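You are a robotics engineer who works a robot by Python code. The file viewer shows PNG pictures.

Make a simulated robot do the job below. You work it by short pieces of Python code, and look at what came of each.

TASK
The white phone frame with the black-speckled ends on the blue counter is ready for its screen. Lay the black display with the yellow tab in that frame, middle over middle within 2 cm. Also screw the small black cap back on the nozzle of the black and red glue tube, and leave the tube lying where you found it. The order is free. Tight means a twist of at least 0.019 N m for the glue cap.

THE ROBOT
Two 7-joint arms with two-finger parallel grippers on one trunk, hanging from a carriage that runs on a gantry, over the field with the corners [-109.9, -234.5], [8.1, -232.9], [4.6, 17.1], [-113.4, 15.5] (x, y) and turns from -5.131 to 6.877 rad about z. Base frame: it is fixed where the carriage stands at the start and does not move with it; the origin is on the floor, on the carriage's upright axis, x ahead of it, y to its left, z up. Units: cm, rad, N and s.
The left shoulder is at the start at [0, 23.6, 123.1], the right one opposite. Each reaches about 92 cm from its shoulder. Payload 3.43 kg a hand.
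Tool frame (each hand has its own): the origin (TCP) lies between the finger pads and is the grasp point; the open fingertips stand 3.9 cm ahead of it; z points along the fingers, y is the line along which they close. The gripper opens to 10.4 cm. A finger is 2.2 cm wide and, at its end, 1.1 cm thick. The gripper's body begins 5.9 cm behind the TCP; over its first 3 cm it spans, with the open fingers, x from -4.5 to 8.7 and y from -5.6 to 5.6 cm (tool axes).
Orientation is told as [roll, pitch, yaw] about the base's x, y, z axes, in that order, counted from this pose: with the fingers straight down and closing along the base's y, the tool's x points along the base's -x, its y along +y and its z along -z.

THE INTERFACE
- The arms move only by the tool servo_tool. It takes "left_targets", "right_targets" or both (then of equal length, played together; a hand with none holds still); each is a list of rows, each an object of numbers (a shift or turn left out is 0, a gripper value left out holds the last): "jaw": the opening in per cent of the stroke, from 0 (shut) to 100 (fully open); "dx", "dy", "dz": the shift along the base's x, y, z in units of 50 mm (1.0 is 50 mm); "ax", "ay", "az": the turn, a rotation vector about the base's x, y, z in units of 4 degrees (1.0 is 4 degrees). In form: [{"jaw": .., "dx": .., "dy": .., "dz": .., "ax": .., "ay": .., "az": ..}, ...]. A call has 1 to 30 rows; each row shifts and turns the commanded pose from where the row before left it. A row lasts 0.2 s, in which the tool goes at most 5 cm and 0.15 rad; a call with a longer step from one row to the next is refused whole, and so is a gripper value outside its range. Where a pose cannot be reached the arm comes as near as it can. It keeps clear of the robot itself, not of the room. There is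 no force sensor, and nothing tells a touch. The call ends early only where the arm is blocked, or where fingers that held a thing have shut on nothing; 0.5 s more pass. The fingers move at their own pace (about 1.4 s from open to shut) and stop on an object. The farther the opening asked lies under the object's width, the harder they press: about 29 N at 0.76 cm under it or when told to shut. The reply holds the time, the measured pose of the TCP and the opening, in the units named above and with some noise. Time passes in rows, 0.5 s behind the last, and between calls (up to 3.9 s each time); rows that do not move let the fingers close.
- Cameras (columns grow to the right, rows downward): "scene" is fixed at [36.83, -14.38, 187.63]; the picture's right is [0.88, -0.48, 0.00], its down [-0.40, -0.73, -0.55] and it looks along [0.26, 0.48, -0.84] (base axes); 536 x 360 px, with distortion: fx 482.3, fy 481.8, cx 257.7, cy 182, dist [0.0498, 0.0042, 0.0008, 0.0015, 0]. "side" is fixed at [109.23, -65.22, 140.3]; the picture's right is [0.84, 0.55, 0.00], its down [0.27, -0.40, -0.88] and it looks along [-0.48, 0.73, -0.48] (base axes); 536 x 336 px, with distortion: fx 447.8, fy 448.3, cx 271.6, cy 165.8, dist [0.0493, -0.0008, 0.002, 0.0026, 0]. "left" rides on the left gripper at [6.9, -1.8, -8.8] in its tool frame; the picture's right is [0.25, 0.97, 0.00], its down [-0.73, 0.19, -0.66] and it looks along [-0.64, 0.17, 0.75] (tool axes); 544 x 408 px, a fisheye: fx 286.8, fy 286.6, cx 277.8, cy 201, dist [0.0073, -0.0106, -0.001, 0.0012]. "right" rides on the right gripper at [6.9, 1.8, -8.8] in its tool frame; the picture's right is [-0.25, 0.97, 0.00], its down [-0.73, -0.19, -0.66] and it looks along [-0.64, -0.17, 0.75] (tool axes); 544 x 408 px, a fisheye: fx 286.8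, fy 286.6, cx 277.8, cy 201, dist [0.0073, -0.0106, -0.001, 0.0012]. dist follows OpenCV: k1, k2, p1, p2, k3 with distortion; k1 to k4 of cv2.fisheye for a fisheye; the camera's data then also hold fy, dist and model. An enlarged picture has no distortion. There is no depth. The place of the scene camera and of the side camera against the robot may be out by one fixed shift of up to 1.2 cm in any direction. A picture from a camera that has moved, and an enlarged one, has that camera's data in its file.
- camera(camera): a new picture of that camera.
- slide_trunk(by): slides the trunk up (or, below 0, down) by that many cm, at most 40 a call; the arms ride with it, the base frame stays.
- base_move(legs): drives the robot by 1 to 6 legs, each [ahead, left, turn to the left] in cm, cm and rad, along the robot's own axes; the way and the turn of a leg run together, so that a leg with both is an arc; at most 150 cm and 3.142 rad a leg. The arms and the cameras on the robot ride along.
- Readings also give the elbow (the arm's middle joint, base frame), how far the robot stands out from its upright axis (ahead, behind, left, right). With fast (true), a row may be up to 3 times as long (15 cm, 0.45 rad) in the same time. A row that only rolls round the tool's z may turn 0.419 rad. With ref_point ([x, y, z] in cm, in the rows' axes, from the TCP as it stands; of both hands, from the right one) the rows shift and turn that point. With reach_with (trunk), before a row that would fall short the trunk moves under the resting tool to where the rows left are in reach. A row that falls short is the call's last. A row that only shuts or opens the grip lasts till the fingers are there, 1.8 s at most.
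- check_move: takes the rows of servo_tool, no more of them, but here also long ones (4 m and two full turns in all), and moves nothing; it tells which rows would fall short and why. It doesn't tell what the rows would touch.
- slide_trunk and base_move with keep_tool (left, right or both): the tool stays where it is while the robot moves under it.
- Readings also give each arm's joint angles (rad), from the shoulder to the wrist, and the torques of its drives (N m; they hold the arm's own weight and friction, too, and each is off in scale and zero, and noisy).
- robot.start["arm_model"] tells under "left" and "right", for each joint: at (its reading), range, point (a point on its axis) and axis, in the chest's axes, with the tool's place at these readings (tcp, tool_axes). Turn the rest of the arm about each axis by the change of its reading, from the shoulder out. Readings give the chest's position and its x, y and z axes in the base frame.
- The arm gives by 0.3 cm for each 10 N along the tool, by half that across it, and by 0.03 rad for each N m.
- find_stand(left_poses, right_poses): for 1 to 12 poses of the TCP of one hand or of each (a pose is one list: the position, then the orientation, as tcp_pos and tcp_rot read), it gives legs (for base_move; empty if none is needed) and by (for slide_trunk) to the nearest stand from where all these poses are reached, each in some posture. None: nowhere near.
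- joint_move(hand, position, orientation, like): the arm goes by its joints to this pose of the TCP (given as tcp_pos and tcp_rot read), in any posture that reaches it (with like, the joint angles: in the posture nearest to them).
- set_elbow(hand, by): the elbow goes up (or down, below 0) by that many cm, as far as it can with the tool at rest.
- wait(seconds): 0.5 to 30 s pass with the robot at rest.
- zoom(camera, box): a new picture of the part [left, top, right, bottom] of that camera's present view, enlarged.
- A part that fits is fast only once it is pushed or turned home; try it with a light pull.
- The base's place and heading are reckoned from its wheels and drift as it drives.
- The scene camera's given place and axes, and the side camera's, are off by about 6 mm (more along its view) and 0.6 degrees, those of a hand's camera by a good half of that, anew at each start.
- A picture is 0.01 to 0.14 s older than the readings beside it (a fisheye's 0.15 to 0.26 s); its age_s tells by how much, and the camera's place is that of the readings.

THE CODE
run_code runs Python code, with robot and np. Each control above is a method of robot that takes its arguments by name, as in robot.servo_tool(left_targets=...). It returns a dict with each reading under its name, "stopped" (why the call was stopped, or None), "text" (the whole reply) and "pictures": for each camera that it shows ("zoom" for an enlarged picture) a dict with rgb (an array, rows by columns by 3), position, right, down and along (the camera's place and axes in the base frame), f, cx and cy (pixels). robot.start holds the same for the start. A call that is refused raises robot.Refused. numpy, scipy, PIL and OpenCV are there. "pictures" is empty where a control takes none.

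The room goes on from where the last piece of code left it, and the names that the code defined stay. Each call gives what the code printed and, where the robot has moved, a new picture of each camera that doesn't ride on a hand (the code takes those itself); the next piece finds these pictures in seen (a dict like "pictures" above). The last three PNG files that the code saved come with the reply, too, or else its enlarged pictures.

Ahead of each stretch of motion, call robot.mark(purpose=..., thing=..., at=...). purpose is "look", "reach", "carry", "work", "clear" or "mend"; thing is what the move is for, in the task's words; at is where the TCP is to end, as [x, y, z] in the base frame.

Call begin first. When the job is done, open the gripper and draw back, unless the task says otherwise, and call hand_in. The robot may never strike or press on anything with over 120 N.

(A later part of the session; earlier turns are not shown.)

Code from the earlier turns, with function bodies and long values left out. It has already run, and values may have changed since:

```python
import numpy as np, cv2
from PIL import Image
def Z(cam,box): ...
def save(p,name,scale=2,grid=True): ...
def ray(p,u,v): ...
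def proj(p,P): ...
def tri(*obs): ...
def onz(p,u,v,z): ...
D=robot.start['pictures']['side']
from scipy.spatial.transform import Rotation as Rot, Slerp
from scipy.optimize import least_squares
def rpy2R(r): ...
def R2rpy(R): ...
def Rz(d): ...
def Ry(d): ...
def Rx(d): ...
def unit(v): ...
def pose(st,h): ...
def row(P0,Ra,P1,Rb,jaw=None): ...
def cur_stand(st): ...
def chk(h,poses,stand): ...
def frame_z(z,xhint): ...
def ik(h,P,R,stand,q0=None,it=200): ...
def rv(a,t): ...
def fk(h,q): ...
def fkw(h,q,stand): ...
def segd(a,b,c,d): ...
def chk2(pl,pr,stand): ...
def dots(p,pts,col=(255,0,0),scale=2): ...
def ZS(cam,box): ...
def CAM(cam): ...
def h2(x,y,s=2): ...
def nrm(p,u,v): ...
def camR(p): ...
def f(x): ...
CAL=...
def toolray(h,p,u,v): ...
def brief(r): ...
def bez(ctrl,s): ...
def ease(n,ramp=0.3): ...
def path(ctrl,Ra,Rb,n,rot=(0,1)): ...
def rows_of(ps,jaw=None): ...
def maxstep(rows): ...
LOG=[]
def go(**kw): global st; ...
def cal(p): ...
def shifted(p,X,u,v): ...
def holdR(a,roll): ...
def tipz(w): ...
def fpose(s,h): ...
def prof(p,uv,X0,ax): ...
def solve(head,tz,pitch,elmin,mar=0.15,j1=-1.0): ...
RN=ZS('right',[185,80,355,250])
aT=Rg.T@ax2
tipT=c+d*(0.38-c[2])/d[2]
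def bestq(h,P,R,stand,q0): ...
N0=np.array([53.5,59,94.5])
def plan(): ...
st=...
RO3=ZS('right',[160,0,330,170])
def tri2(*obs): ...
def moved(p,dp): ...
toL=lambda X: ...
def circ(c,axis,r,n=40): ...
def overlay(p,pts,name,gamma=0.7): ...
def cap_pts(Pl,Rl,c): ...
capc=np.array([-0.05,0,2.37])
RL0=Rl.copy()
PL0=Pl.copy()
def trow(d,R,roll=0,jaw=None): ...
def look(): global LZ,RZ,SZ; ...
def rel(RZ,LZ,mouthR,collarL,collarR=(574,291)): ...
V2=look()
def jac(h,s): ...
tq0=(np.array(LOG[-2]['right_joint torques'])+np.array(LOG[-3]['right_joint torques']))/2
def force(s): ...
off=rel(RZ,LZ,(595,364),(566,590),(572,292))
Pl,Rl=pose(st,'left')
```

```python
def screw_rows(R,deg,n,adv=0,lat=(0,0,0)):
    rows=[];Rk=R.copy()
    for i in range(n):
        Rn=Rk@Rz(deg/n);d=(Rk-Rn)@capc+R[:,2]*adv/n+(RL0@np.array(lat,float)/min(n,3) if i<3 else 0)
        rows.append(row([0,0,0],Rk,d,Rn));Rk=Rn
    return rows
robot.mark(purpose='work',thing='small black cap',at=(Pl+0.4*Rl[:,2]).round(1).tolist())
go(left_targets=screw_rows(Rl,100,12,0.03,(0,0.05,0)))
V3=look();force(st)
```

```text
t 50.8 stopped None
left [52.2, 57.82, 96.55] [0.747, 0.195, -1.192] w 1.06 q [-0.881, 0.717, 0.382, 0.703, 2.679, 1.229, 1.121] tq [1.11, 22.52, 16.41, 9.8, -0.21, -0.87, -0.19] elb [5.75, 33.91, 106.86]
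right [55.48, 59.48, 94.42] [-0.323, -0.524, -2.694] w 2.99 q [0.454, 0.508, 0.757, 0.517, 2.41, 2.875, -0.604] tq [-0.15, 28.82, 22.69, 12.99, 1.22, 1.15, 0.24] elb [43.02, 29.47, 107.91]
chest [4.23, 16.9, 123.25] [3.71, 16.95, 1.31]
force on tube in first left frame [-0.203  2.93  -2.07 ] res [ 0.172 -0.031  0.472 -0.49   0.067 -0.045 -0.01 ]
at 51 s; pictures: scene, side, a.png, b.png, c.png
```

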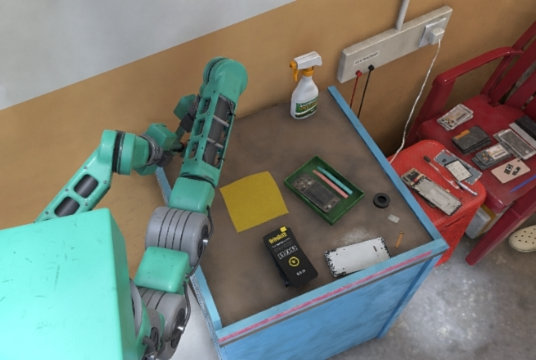

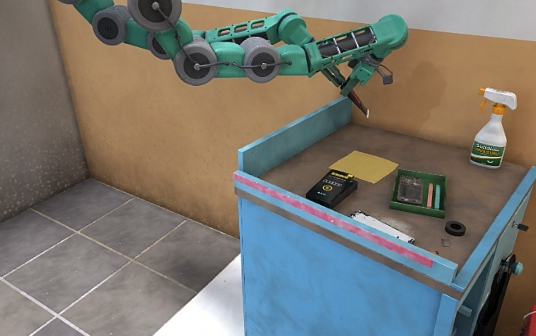

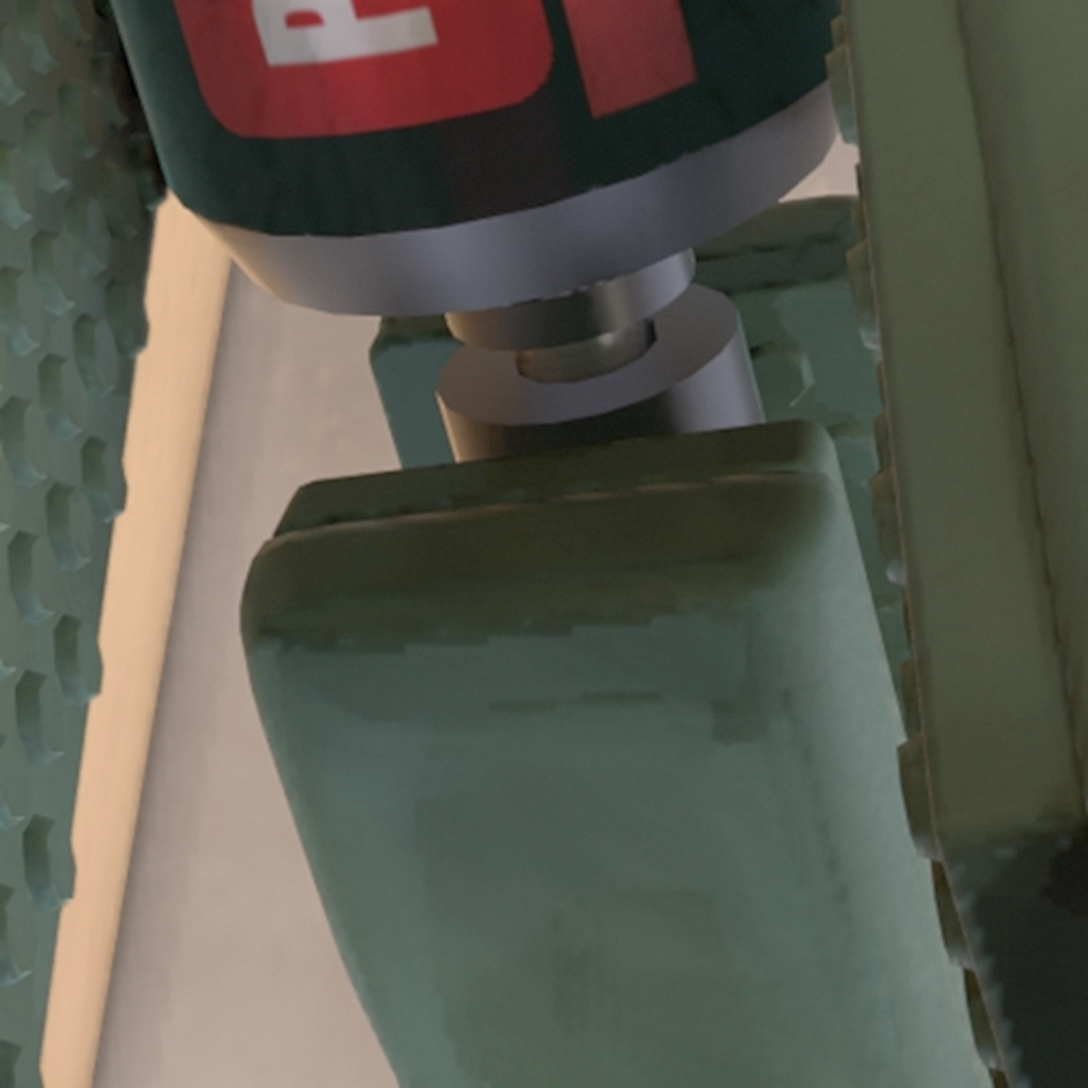

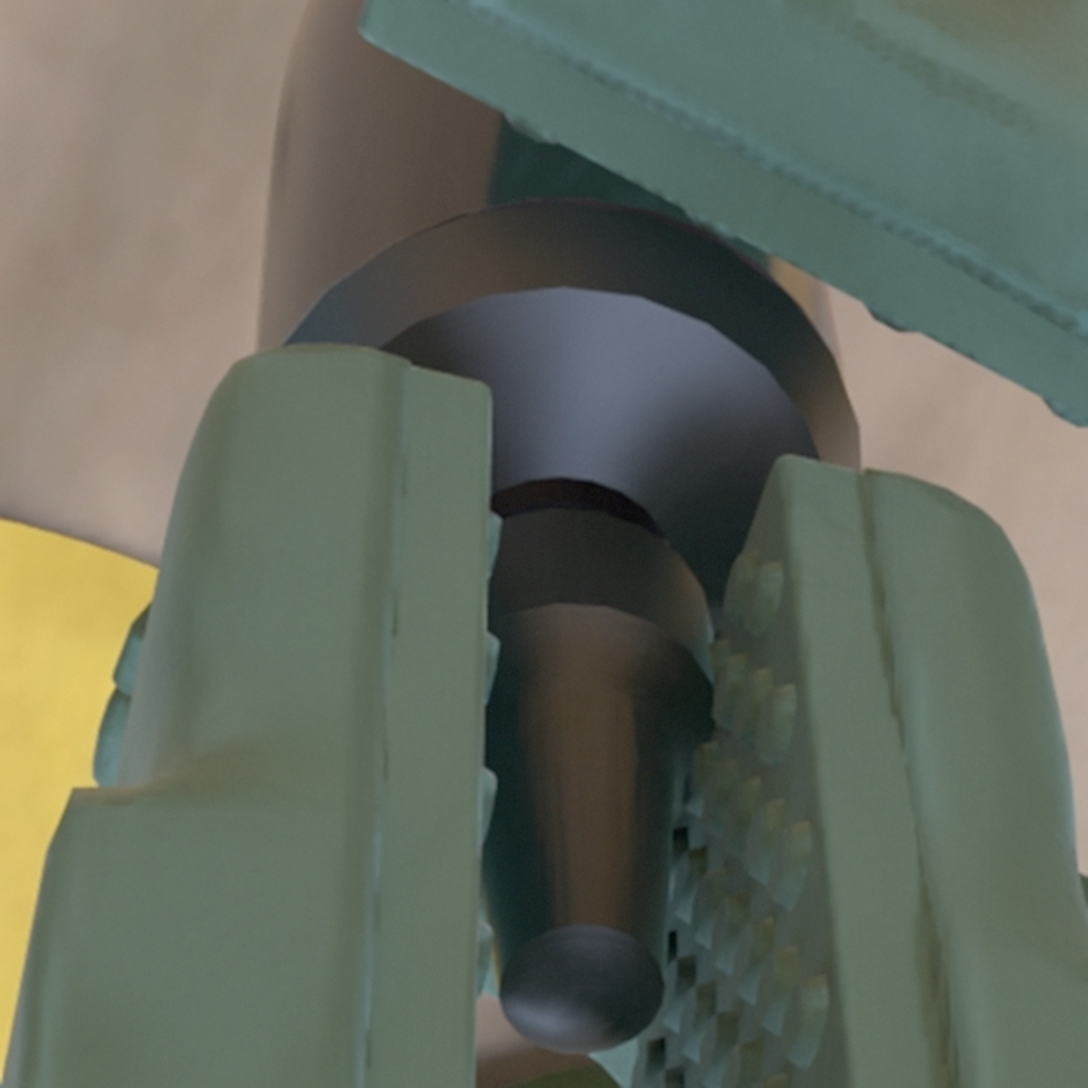

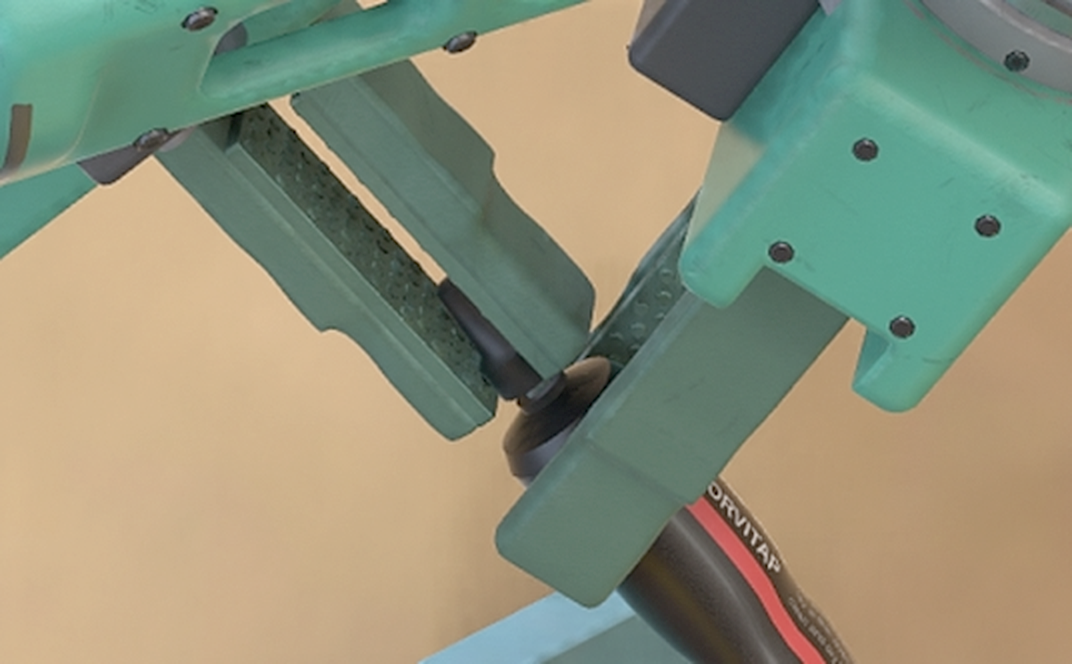

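```python
RP3=ZS('right',[160,0,330,170]);save(RP3,'a.png')
u,v=proj(D,N0)[0];sP=ZS('side',[u-45,v-32,u+45,v+25]);save(sP,'b.png')
LP=ZS('left',[212,50,362,200]);save(LP,'c.png')
```

```text
at 51 s; pictures: a.png, b.png, c.png
```

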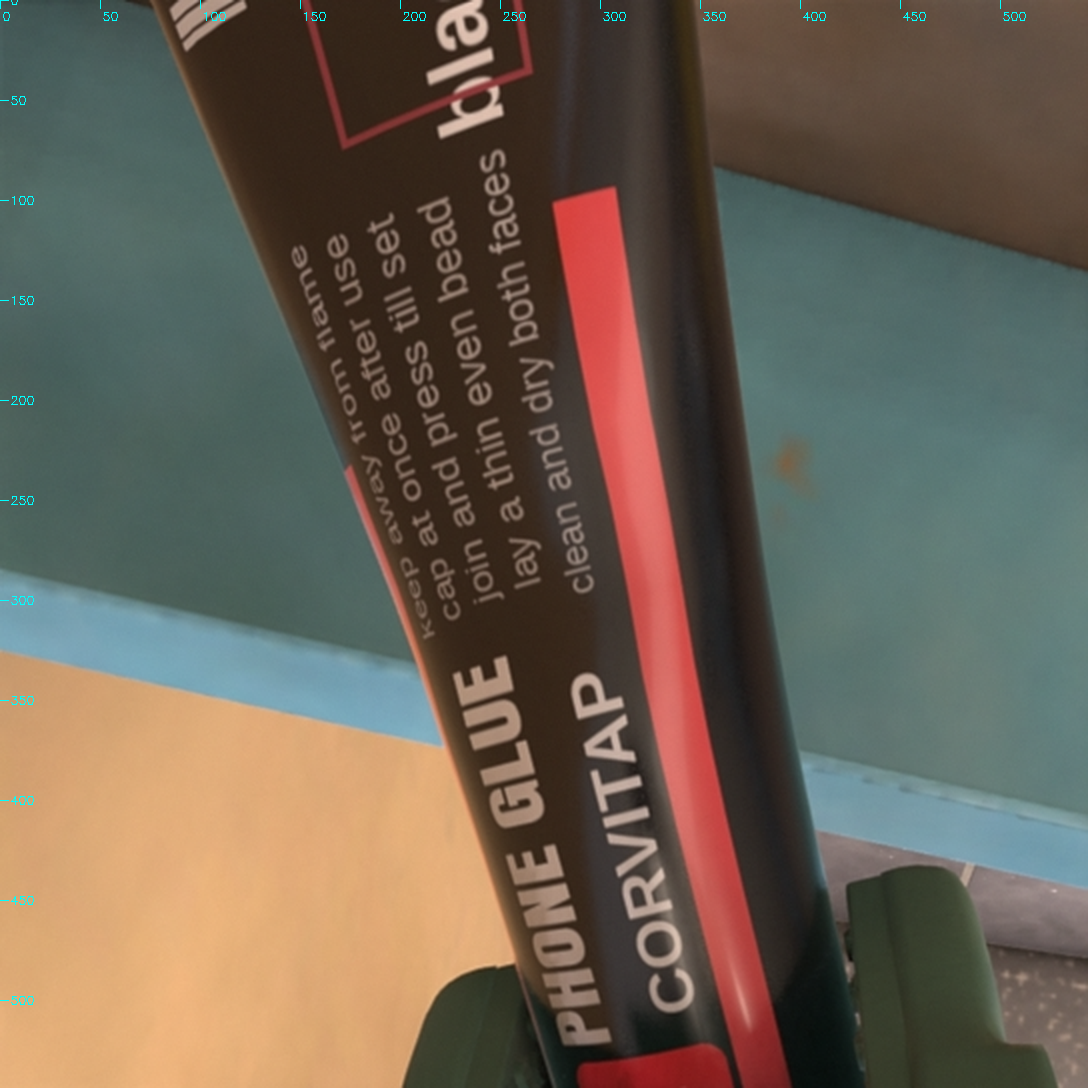

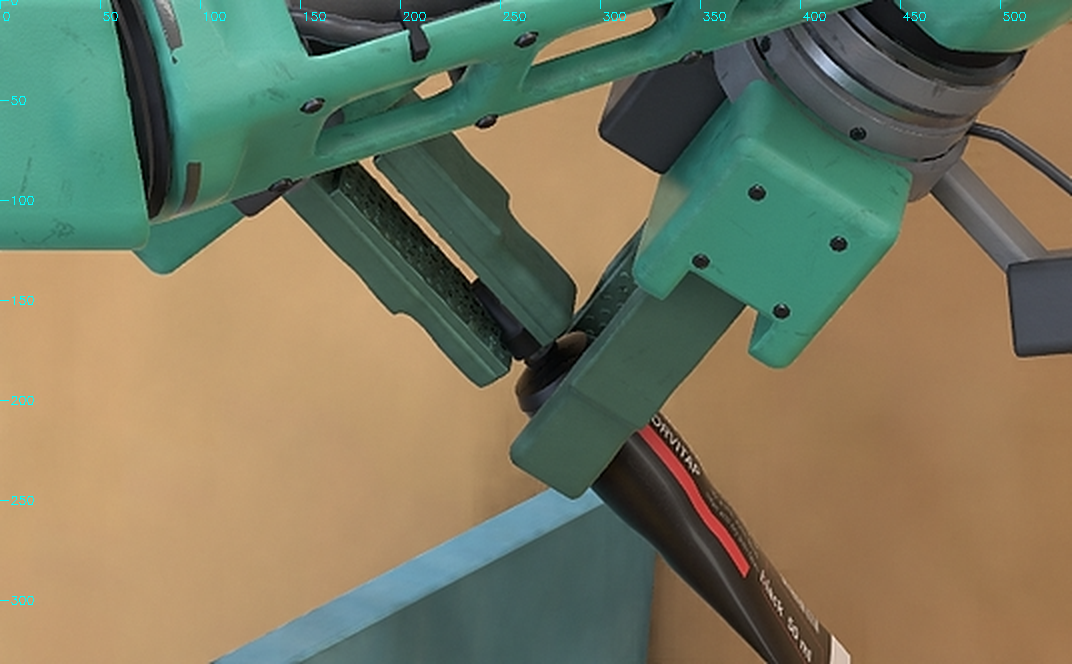

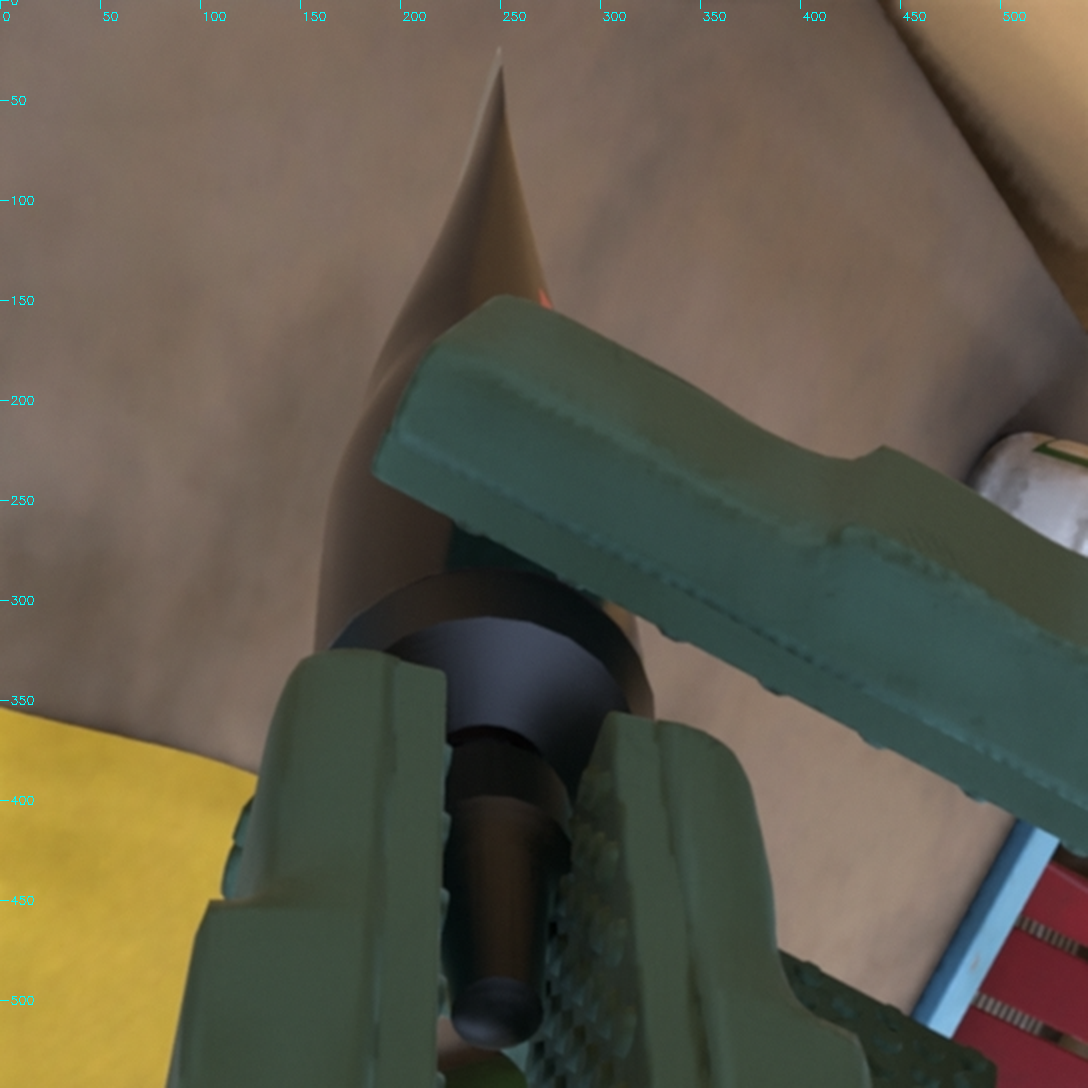

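```python
def screw_rows(R,deg,n,adv=0,lat=(0,0,0),lean=(0,0,0)):
    rows=[];Rk=R.copy();m=min(n,4)
    for i in range(n):
        Rn=Rk@Rz(deg/n)
        if i<m: Rn=Rot.from_rotvec(RL0@np.array(lean,float)/m).as_matrix()@Rn
        d=(Rk-Rn)@capc+Rn[:,2]*adv/n+(RL0@np.array(lat,float)/m if i<m else 0)
        rows.append(row([0,0,0],Rk,d,Rn));Rk=Rn
    return rows
Pl,Rl=pose(st,'left')
rows=screw_rows(Rl,230,28,0.11,(0.03,0.09,0),(-0.014,0.030,0))
t=robot.check_move(left_targets=rows)['text'];print(maxstep(rows),t)
if t.startswith('every'):
    go(left_targets=rows)
    V4=look();force(st);print(st['text'][-330:-200])
```

```text
(np.float64(0.021646611891535588), np.float64(0.14360180002011874)) every row is in reach
t 57.0 stopped None
left [52.37, 57.99, 96.5] [-0.342, -0.67, 1.127] w 1.11 q [-0.883, 0.705, 0.623, 0.377, 2.686, 1.145, -2.841] tq [1.82, 21.53, 16.73, 10.01, -0.25, -0.71, 0.0] elb [6.23, 33.89, 111.08]
right [55.44, 59.46, 94.35] [-0.321, -0.524, -2.698] w 2.99 q [0.452, 0.511, 0.731, 0.539, 2.412, 2.873, -0.599] tq [0.85, 28.51, 23.43, 14.12, 0.95, 1.03, 0.13] elb [42.97, 29.12, 107.5]
chest [4.18, 16.75, 123.46] [3.71, 16.95, 1.31]
force on tube in first left frame [-0.936 -0.774 -4.22 ] res [-0.308 -0.636  0.739  0.42   0.026 -0.046 -0.037]
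w: [42.97, 29.12, 107.5]
left joints allow a turn about the tool's z of: [0.175, -5.76]
trunk travel left (down, up): [-24.4, 39.6
at 57 s; pictures: scene, side, a.png, b.png, c.png
```

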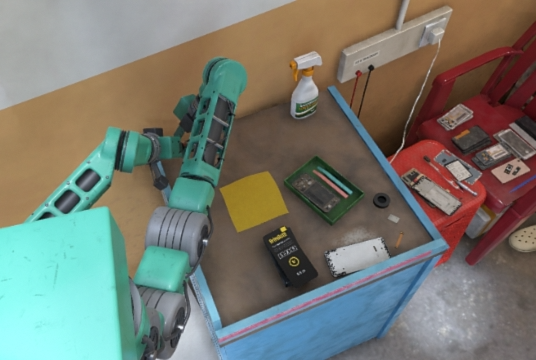

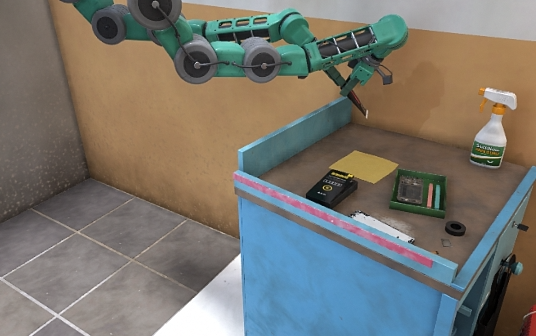

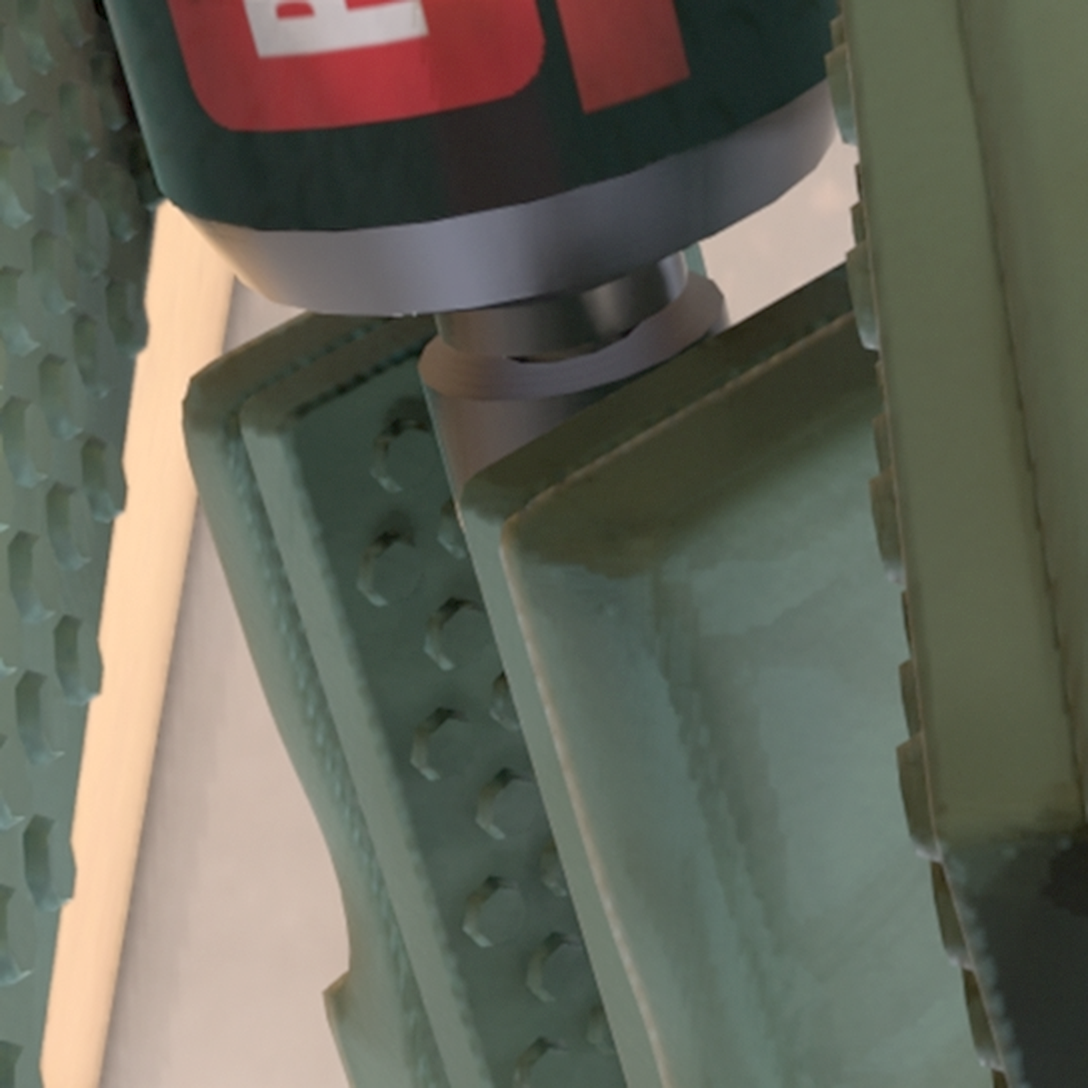

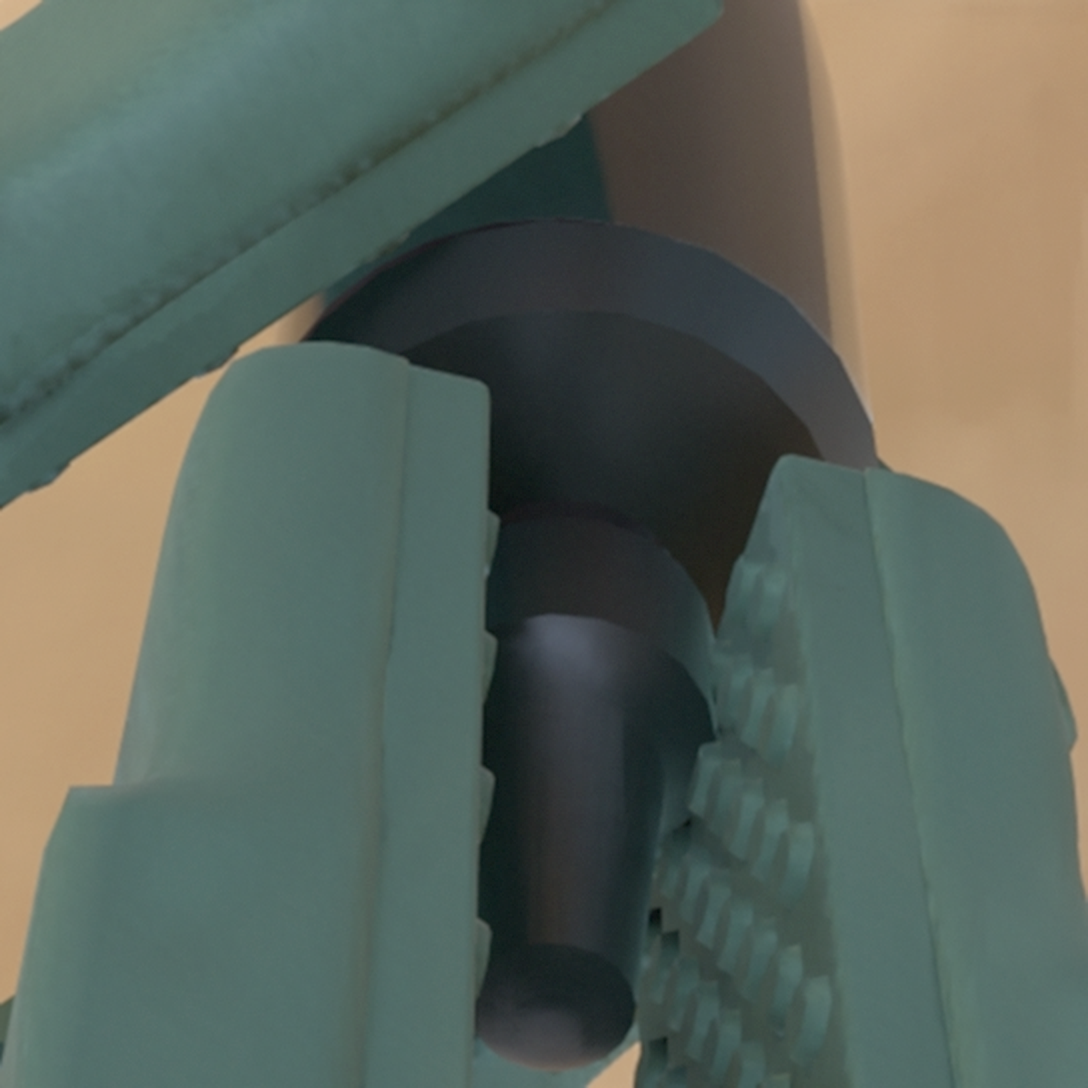

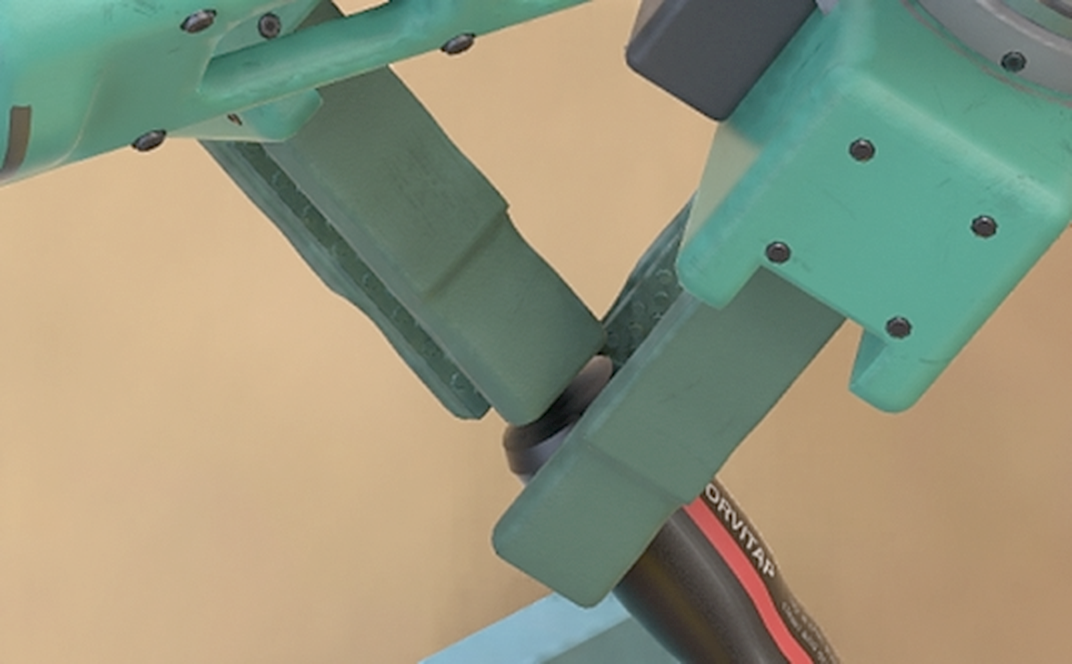

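```python
# tube pose in the right tool from label features (homography-free: features lie on the tube's surface model)
def tube_pts(p,uvs):
    e2=np.array([0,1.,0]);e2=unit(e2-aT*(e2@aT));e1=np.cross(e2,aT);out=[]
    for u,v in uvs:
        c,d=toolray('right',p,u,v);ts=np.linspace(8,17,900);X=c+ts[:,None]*d-tipT
        s=-X@aT;w=np.interp(s,[2.8,7,8.7,14.7],[1.37,1.41,1.52,2.2]);hh=np.interp(s,[2.8,6.5,8,10,14.7],[1.37,1.33,1.15,0.75,0.06])
        k=np.argmax(((X@e2/w)**2+(X@e1/hh)**2)<1);out.append(c+ts[k]*d if k>0 else np.full(3,np.nan))
    return np.array(out)
def gray(p): return cv2.cvtColor(p['rgb'],cv2.COLOR_RGB2GRAY)
def tube_pose():
    obs=[]
    for ref,box in ((RO3,[160,0,330,170]),(RN,[185,80,355,250])):
        cur=ZS('right',box)
        f=lambda p:cv2.normalize(cv2.GaussianBlur(gray(p).astype(np.float32),(0,0),1)-cv2.GaussianBlur(gray(p).astype(np.float32),(0,0),6),None,0,255,cv2.NORM_MINMAX).astype(np.uint8)
        p0=cv2.goodFeaturesToTrack(gray(ref),150,0.12,8);p1,ok,_=cv2.calcOpticalFlowPyrLK(f(ref),f(cur),p0,None,winSize=(25,25),maxLevel=3)
        X=tube_pts(ref,p0[:,0])
        for x,q,k in zip(X,p1[:,0],ok[:,0]):
            if k and np.isfinite(x).all(): obs.append((x,nrm(cur,*q)))
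    X=np.array([o[0] for o in obs]);Dn=np.array([o[1] for o in obs]);c,Rc=CAL['right'];piv=tipT-4.8*aT
    def g(x):
        Y=(Rot.from_rotvec(x[3:]).apply(X-piv)+piv+x[:3]-c)@Rc;return ((Y/np.linalg.norm(Y,axis=1)[:,None]-Dn)/0.0006).ravel()
    s=least_squares(g,np.zeros(6),loss='soft_l1');Rr_=Rot.from_rotvec(s.x[3:])
    print('n',len(X),'shift',s.x[:3],'rot deg',np.degrees(s.x[3:]),'roll about axis',np.degrees(s.x[3:]@aT),'med res',np.median(np.abs(s.fun)))
    return Rr_.apply(tipT-piv)+piv+s.x[:3],Rr_.apply(aT),s.x
tipN,aN,xT=tube_pose();print(tipN,aN)
def toolcam(p):
    c,Rc=CAL[p['cam']];q=dict(p);q['position']=c;q['right'],q['down'],q['along']=Rc.T;return q
def edge_s(p,uv,tip,a,r):
    c,d=toolray('right',p,*h2(*uv));o=c-tip;op=o-a*(o@a);dp=d-a*(d@a)
    t=np.roots([dp@dp,2*op@dp,op@op-r*r]).real.min();return -(o+t*d)@a
for V,m,k in ((V2,(600,418),(580,337)),(V3,(598,409),(580,339)),(V4,(590,386),(580,343))):
    print(edge_s(V[0],m,tipN,aN,0.585),edge_s(V[0],k,tipN,aN,0.485))
overlay(toolcam(RZ),np.r_[circ(tipN-1.87*aN,aN,0.485),circ(tipN-1.75*aN,aN,0.585),circ(tipN-2.38*aN,aN,1.155),circ(tipN-2.78*aN,aN,1.37)],'a.png')
Pr,Rr=pose(st,'right');Pl,Rl=pose(st,'left');print('tube axis in left tool',Rl.T@Rr@aN,'in first frame',RL0.T@Rr@aN,RL0.T@-Rl[:,2])
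ims=[np.array(Image.fromarray(V[0]['rgb'][110:240,200:390]).resize((760,520),Image.LANCZOS)) for V in (V2,V3,V4)]
Image.fromarray((255*(np.vstack(ims)/255.)**0.6).astype(np.uint8)).save('b.png')
```

```text
n 230 shift [0.014 0.006 0.007] rot deg [-0.614 -4.013  0.097] roll about axis 0.5527373004782079 med res 0.26667547499079536
[-3.492 -0.044  0.069] [-0.934 -0.004 -0.357]
1.6210101411547544 1.9181370399650737
1.6583690281256238 1.9103881157011628
1.7566243949245126 1.8948728823098924
tube axis in left tool [-0.031 -0.018 -0.999] in first frame [-0.069 -0.013 -0.998] [-0.033 -0.013 -0.999]
at 57 s; pictures: a.png, b.png
```

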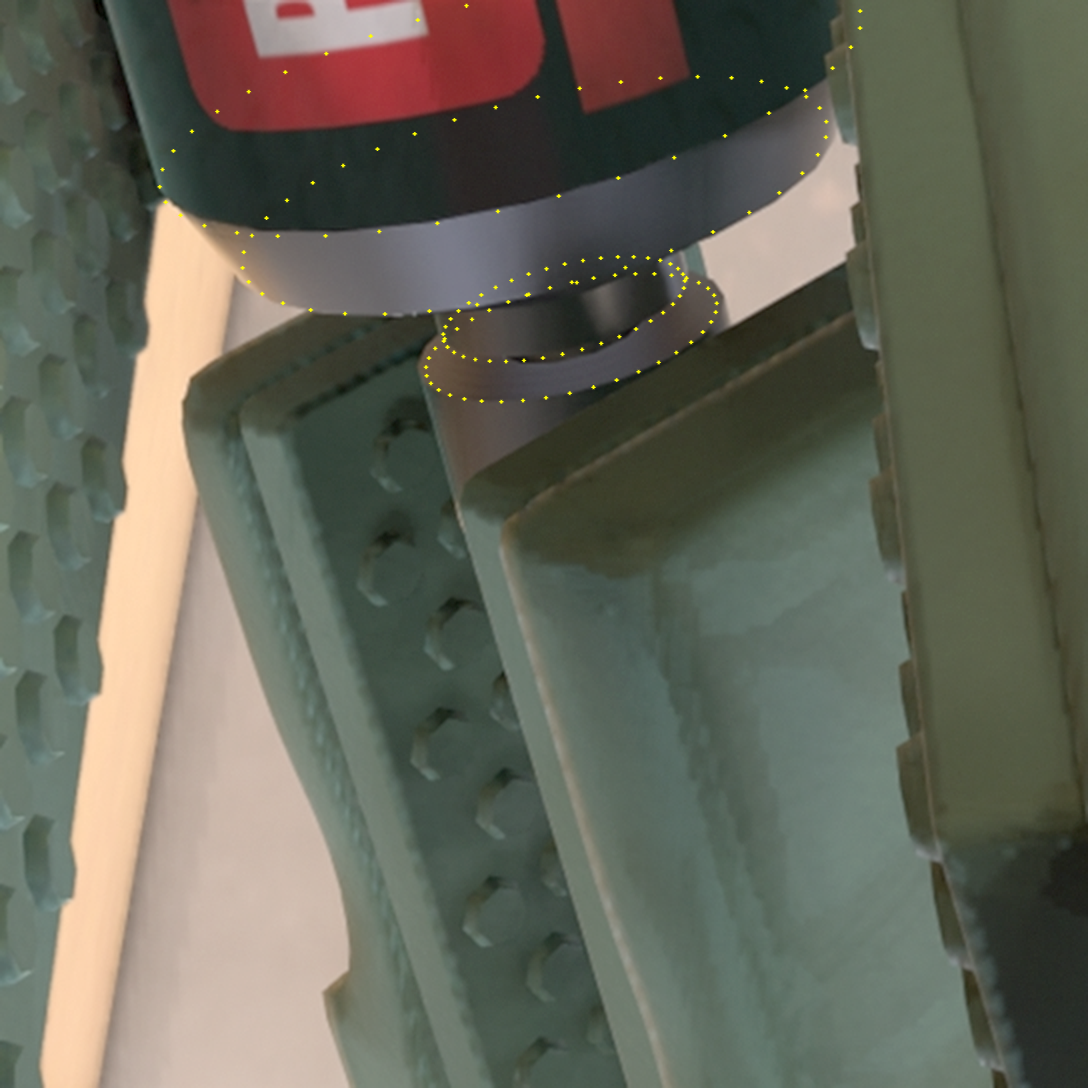

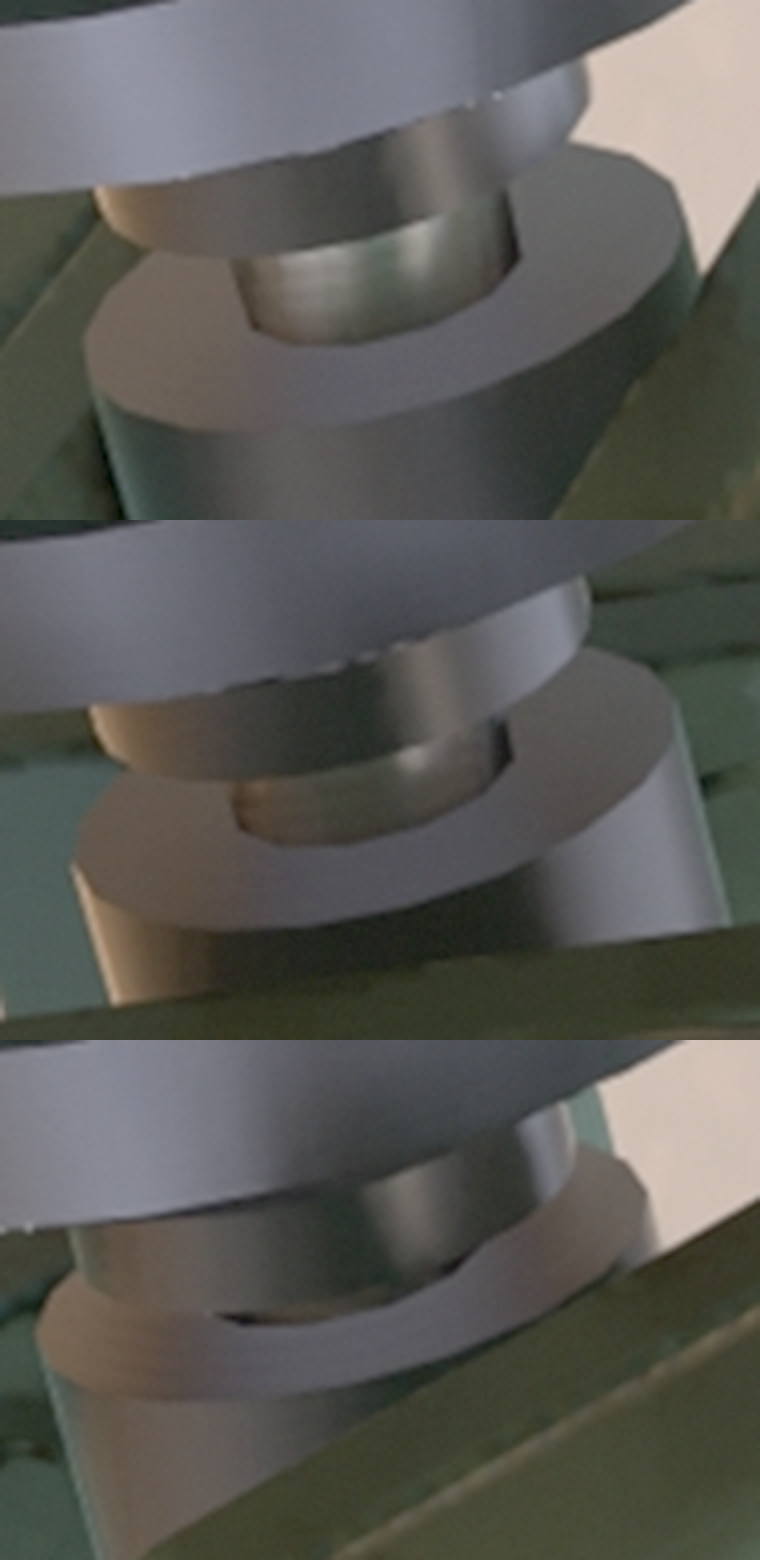

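```python
Pl,Rl=pose(st,'left')
Rn=Rot.from_rotvec(RL0@np.array([0,0.032,0])).as_matrix()@Rl
rows=[dict(jaw=17),row([0,0,0],Rl,(Rl-Rn)@(capc-[0,0,0.35])-0.25*Rn[:,2],Rn)]
for dg in [14]+[23.3]*13+[14]:
    w=Rn[:,2]*(-dg/4);rows.append(dict(ax=float(w[0]),ay=float(w[1]),az=float(w[2])))
t=robot.check_move(left_targets=rows)['text'];print(t)
if t.startswith('every'):
    go(left_targets=rows)
    V5=look();force(st);print(st['text'][-330:-200])
```

```text
every row is in reach
t 61.4 stopped None
left [52.17, 58.0, 96.24] [0.098, -0.699, 0.468] w 1.72 q [-0.883, 0.831, 0.213, 0.756, 2.641, 1.306, 2.866] tq [1.14, 24.76, 18.35, 11.38, 0.0, -0.72, -0.08] elb [6.82, 34.32, 107.68]
right [55.37, 59.5, 94.46] [-0.324, -0.527, -2.693] w 2.99 q [0.452, 0.511, 0.74, 0.532, 2.409, 2.88, -0.606] tq [1.73, 27.58, 20.99, 12.66, 0.57, 0.42, 0.21] elb [42.73, 29.05, 107.7]
chest [4.18, 16.74, 123.46] [3.71, 16.95, 1.31]
force on tube in first left frame [0.038 0.646 0.79 ] res [ 0.552 -0.268 -0.277 -0.251  0.096 -0.042  0.015]
lbow: [42.73, 29.05, 107.7]
left joints allow a turn about the tool's z of: [5.934, 0.0]
trunk travel left (down, up): [-24.4, 39.
at 61 s; pictures: scene, side, a.png, b.png, c.png
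```

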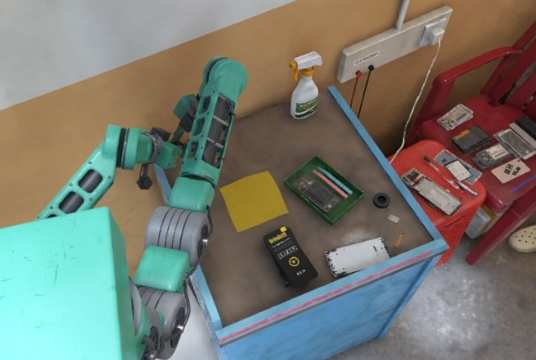

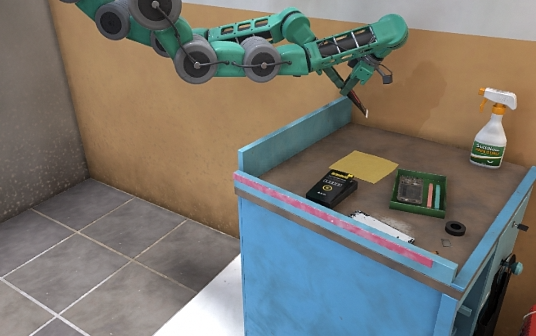

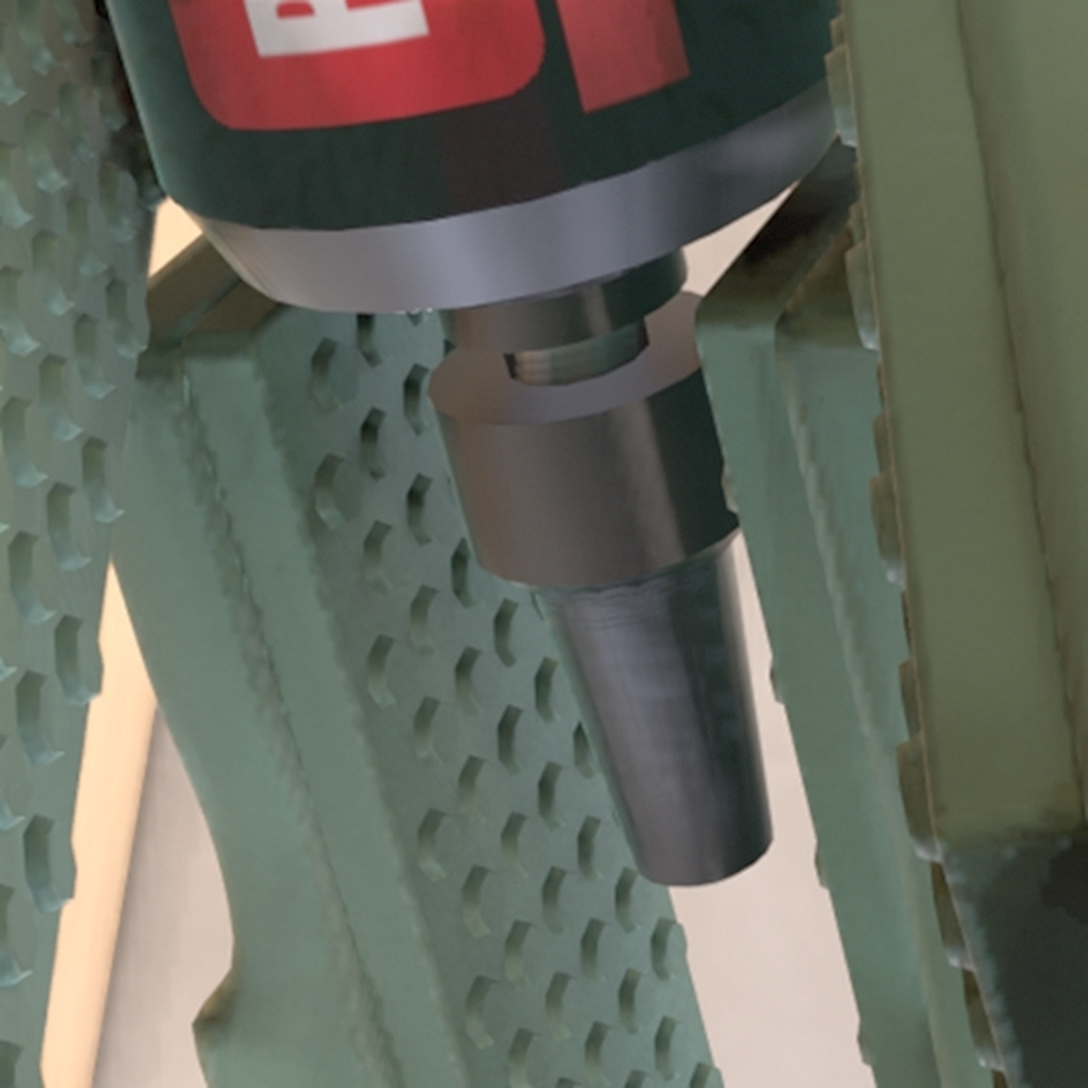

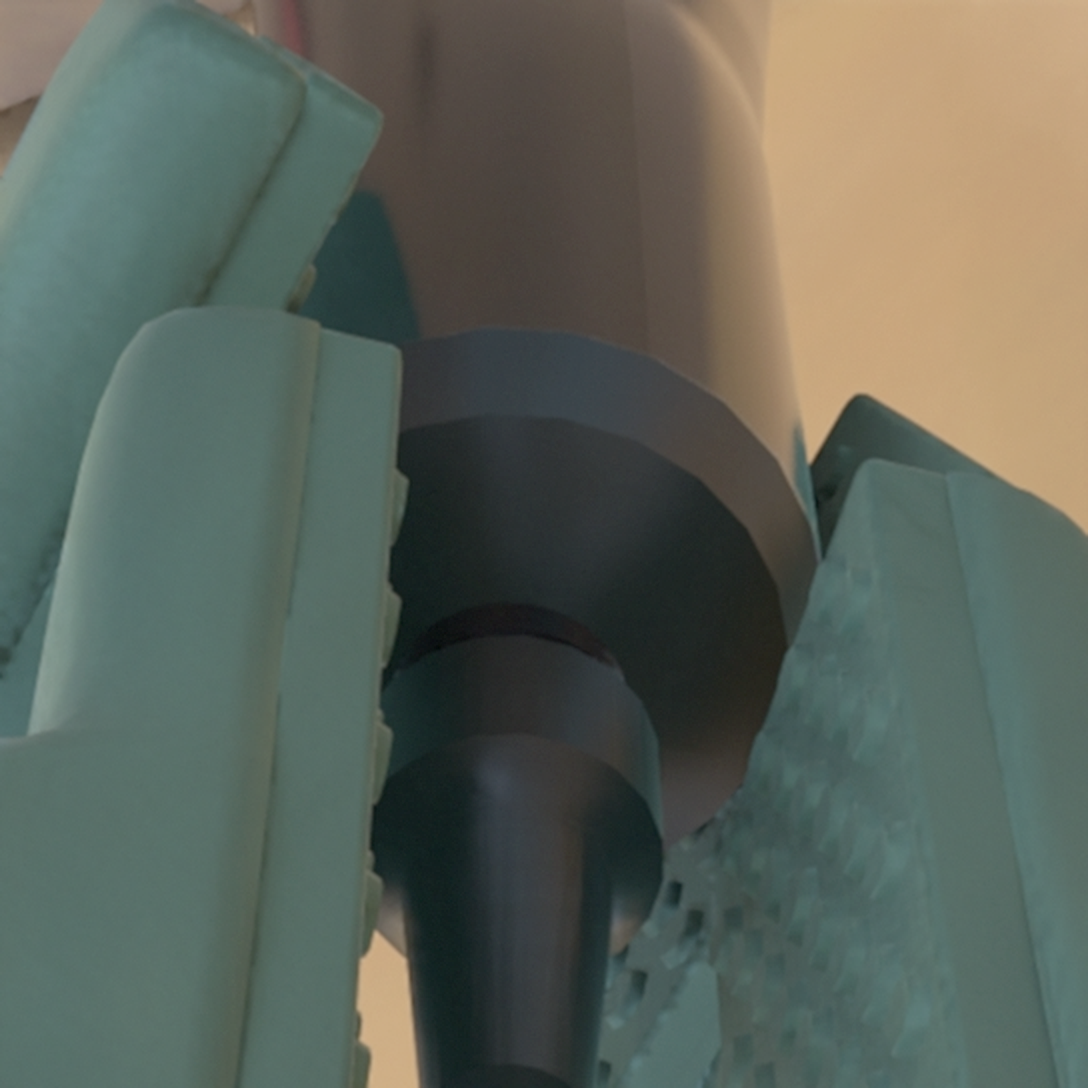

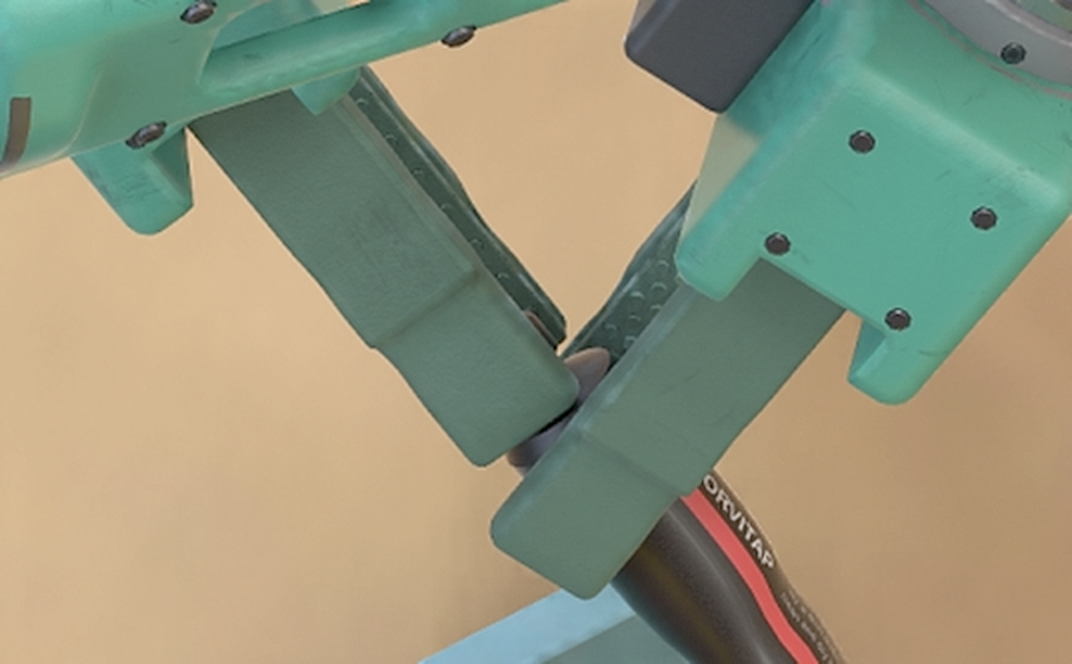

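```python
tipN,aN,xT=tube_pose()
print(edge_s(RZ,(590,411),tipN,aN,0.585),edge_s(RZ,(580,342),tipN,aN,0.485))
LQ=ZS('left',[226,125,318,217])
Pr,Rr=pose(st,'right');Pl,Rl=pose(st,'left')
w=1.72/2+0.06;tz=tipz(1.72)
dps=[]
for X,uv in (([-1.055,w,tz],(258,357)),([-1.055,-w,tz],(694,318))):
    fc=Pl+Rl@np.array(X);o,d=ray(cal(RZ),*h2(*uv));dps.append((fc-o)-d*((fc-o)@d))
print(dps);dp=np.mean(dps,0)
Ar=moved(cal(RZ),dp)
for nm,a_,b_ in (('mouth',(582,356),(512,761)),('shoulder',(619,527),(510,862))):
    X,e=tri2((Ar,*h2(*a_)),(cal(LZ),*h2(*b_)));print(nm,Rl.T@(X-Pl),e)
print('by readings',Rl.T@(Pr+Rr@(tipN-1.64*aN)-Pl),Rl.T@Rr@aN)
X,e=tri2((Ar,*h2(582,356)),(cal(LZ),*h2(512,761)));cN=Rl.T@(X-Pl)
overlay(cal(LQ),cap_pts(Pl,Rl,cN),'a.png');overlay(Ar,cap_pts(Pl,Rl,cN),'b.png')
```

```text
n 230 shift [0.02  0.008 0.013] rot deg [-0.747 -3.619 -0.005] roll about axis 0.7108284086154829 med res 0.26154716947786316
1.6453096193554426 1.8857683208314404
[array([-0.013, -0.034,  0.056]), array([-0.021, -0.044,  0.102])]
mouth [-0.442 -0.115  1.984] 0.003
shoulder [-0.441 -0.106  1.254] 0.028
by readings [-0.301 -0.014  2.015] [ 0.004  0.001 -1.   ]
at 61 s; pictures: a.png, b.png
```

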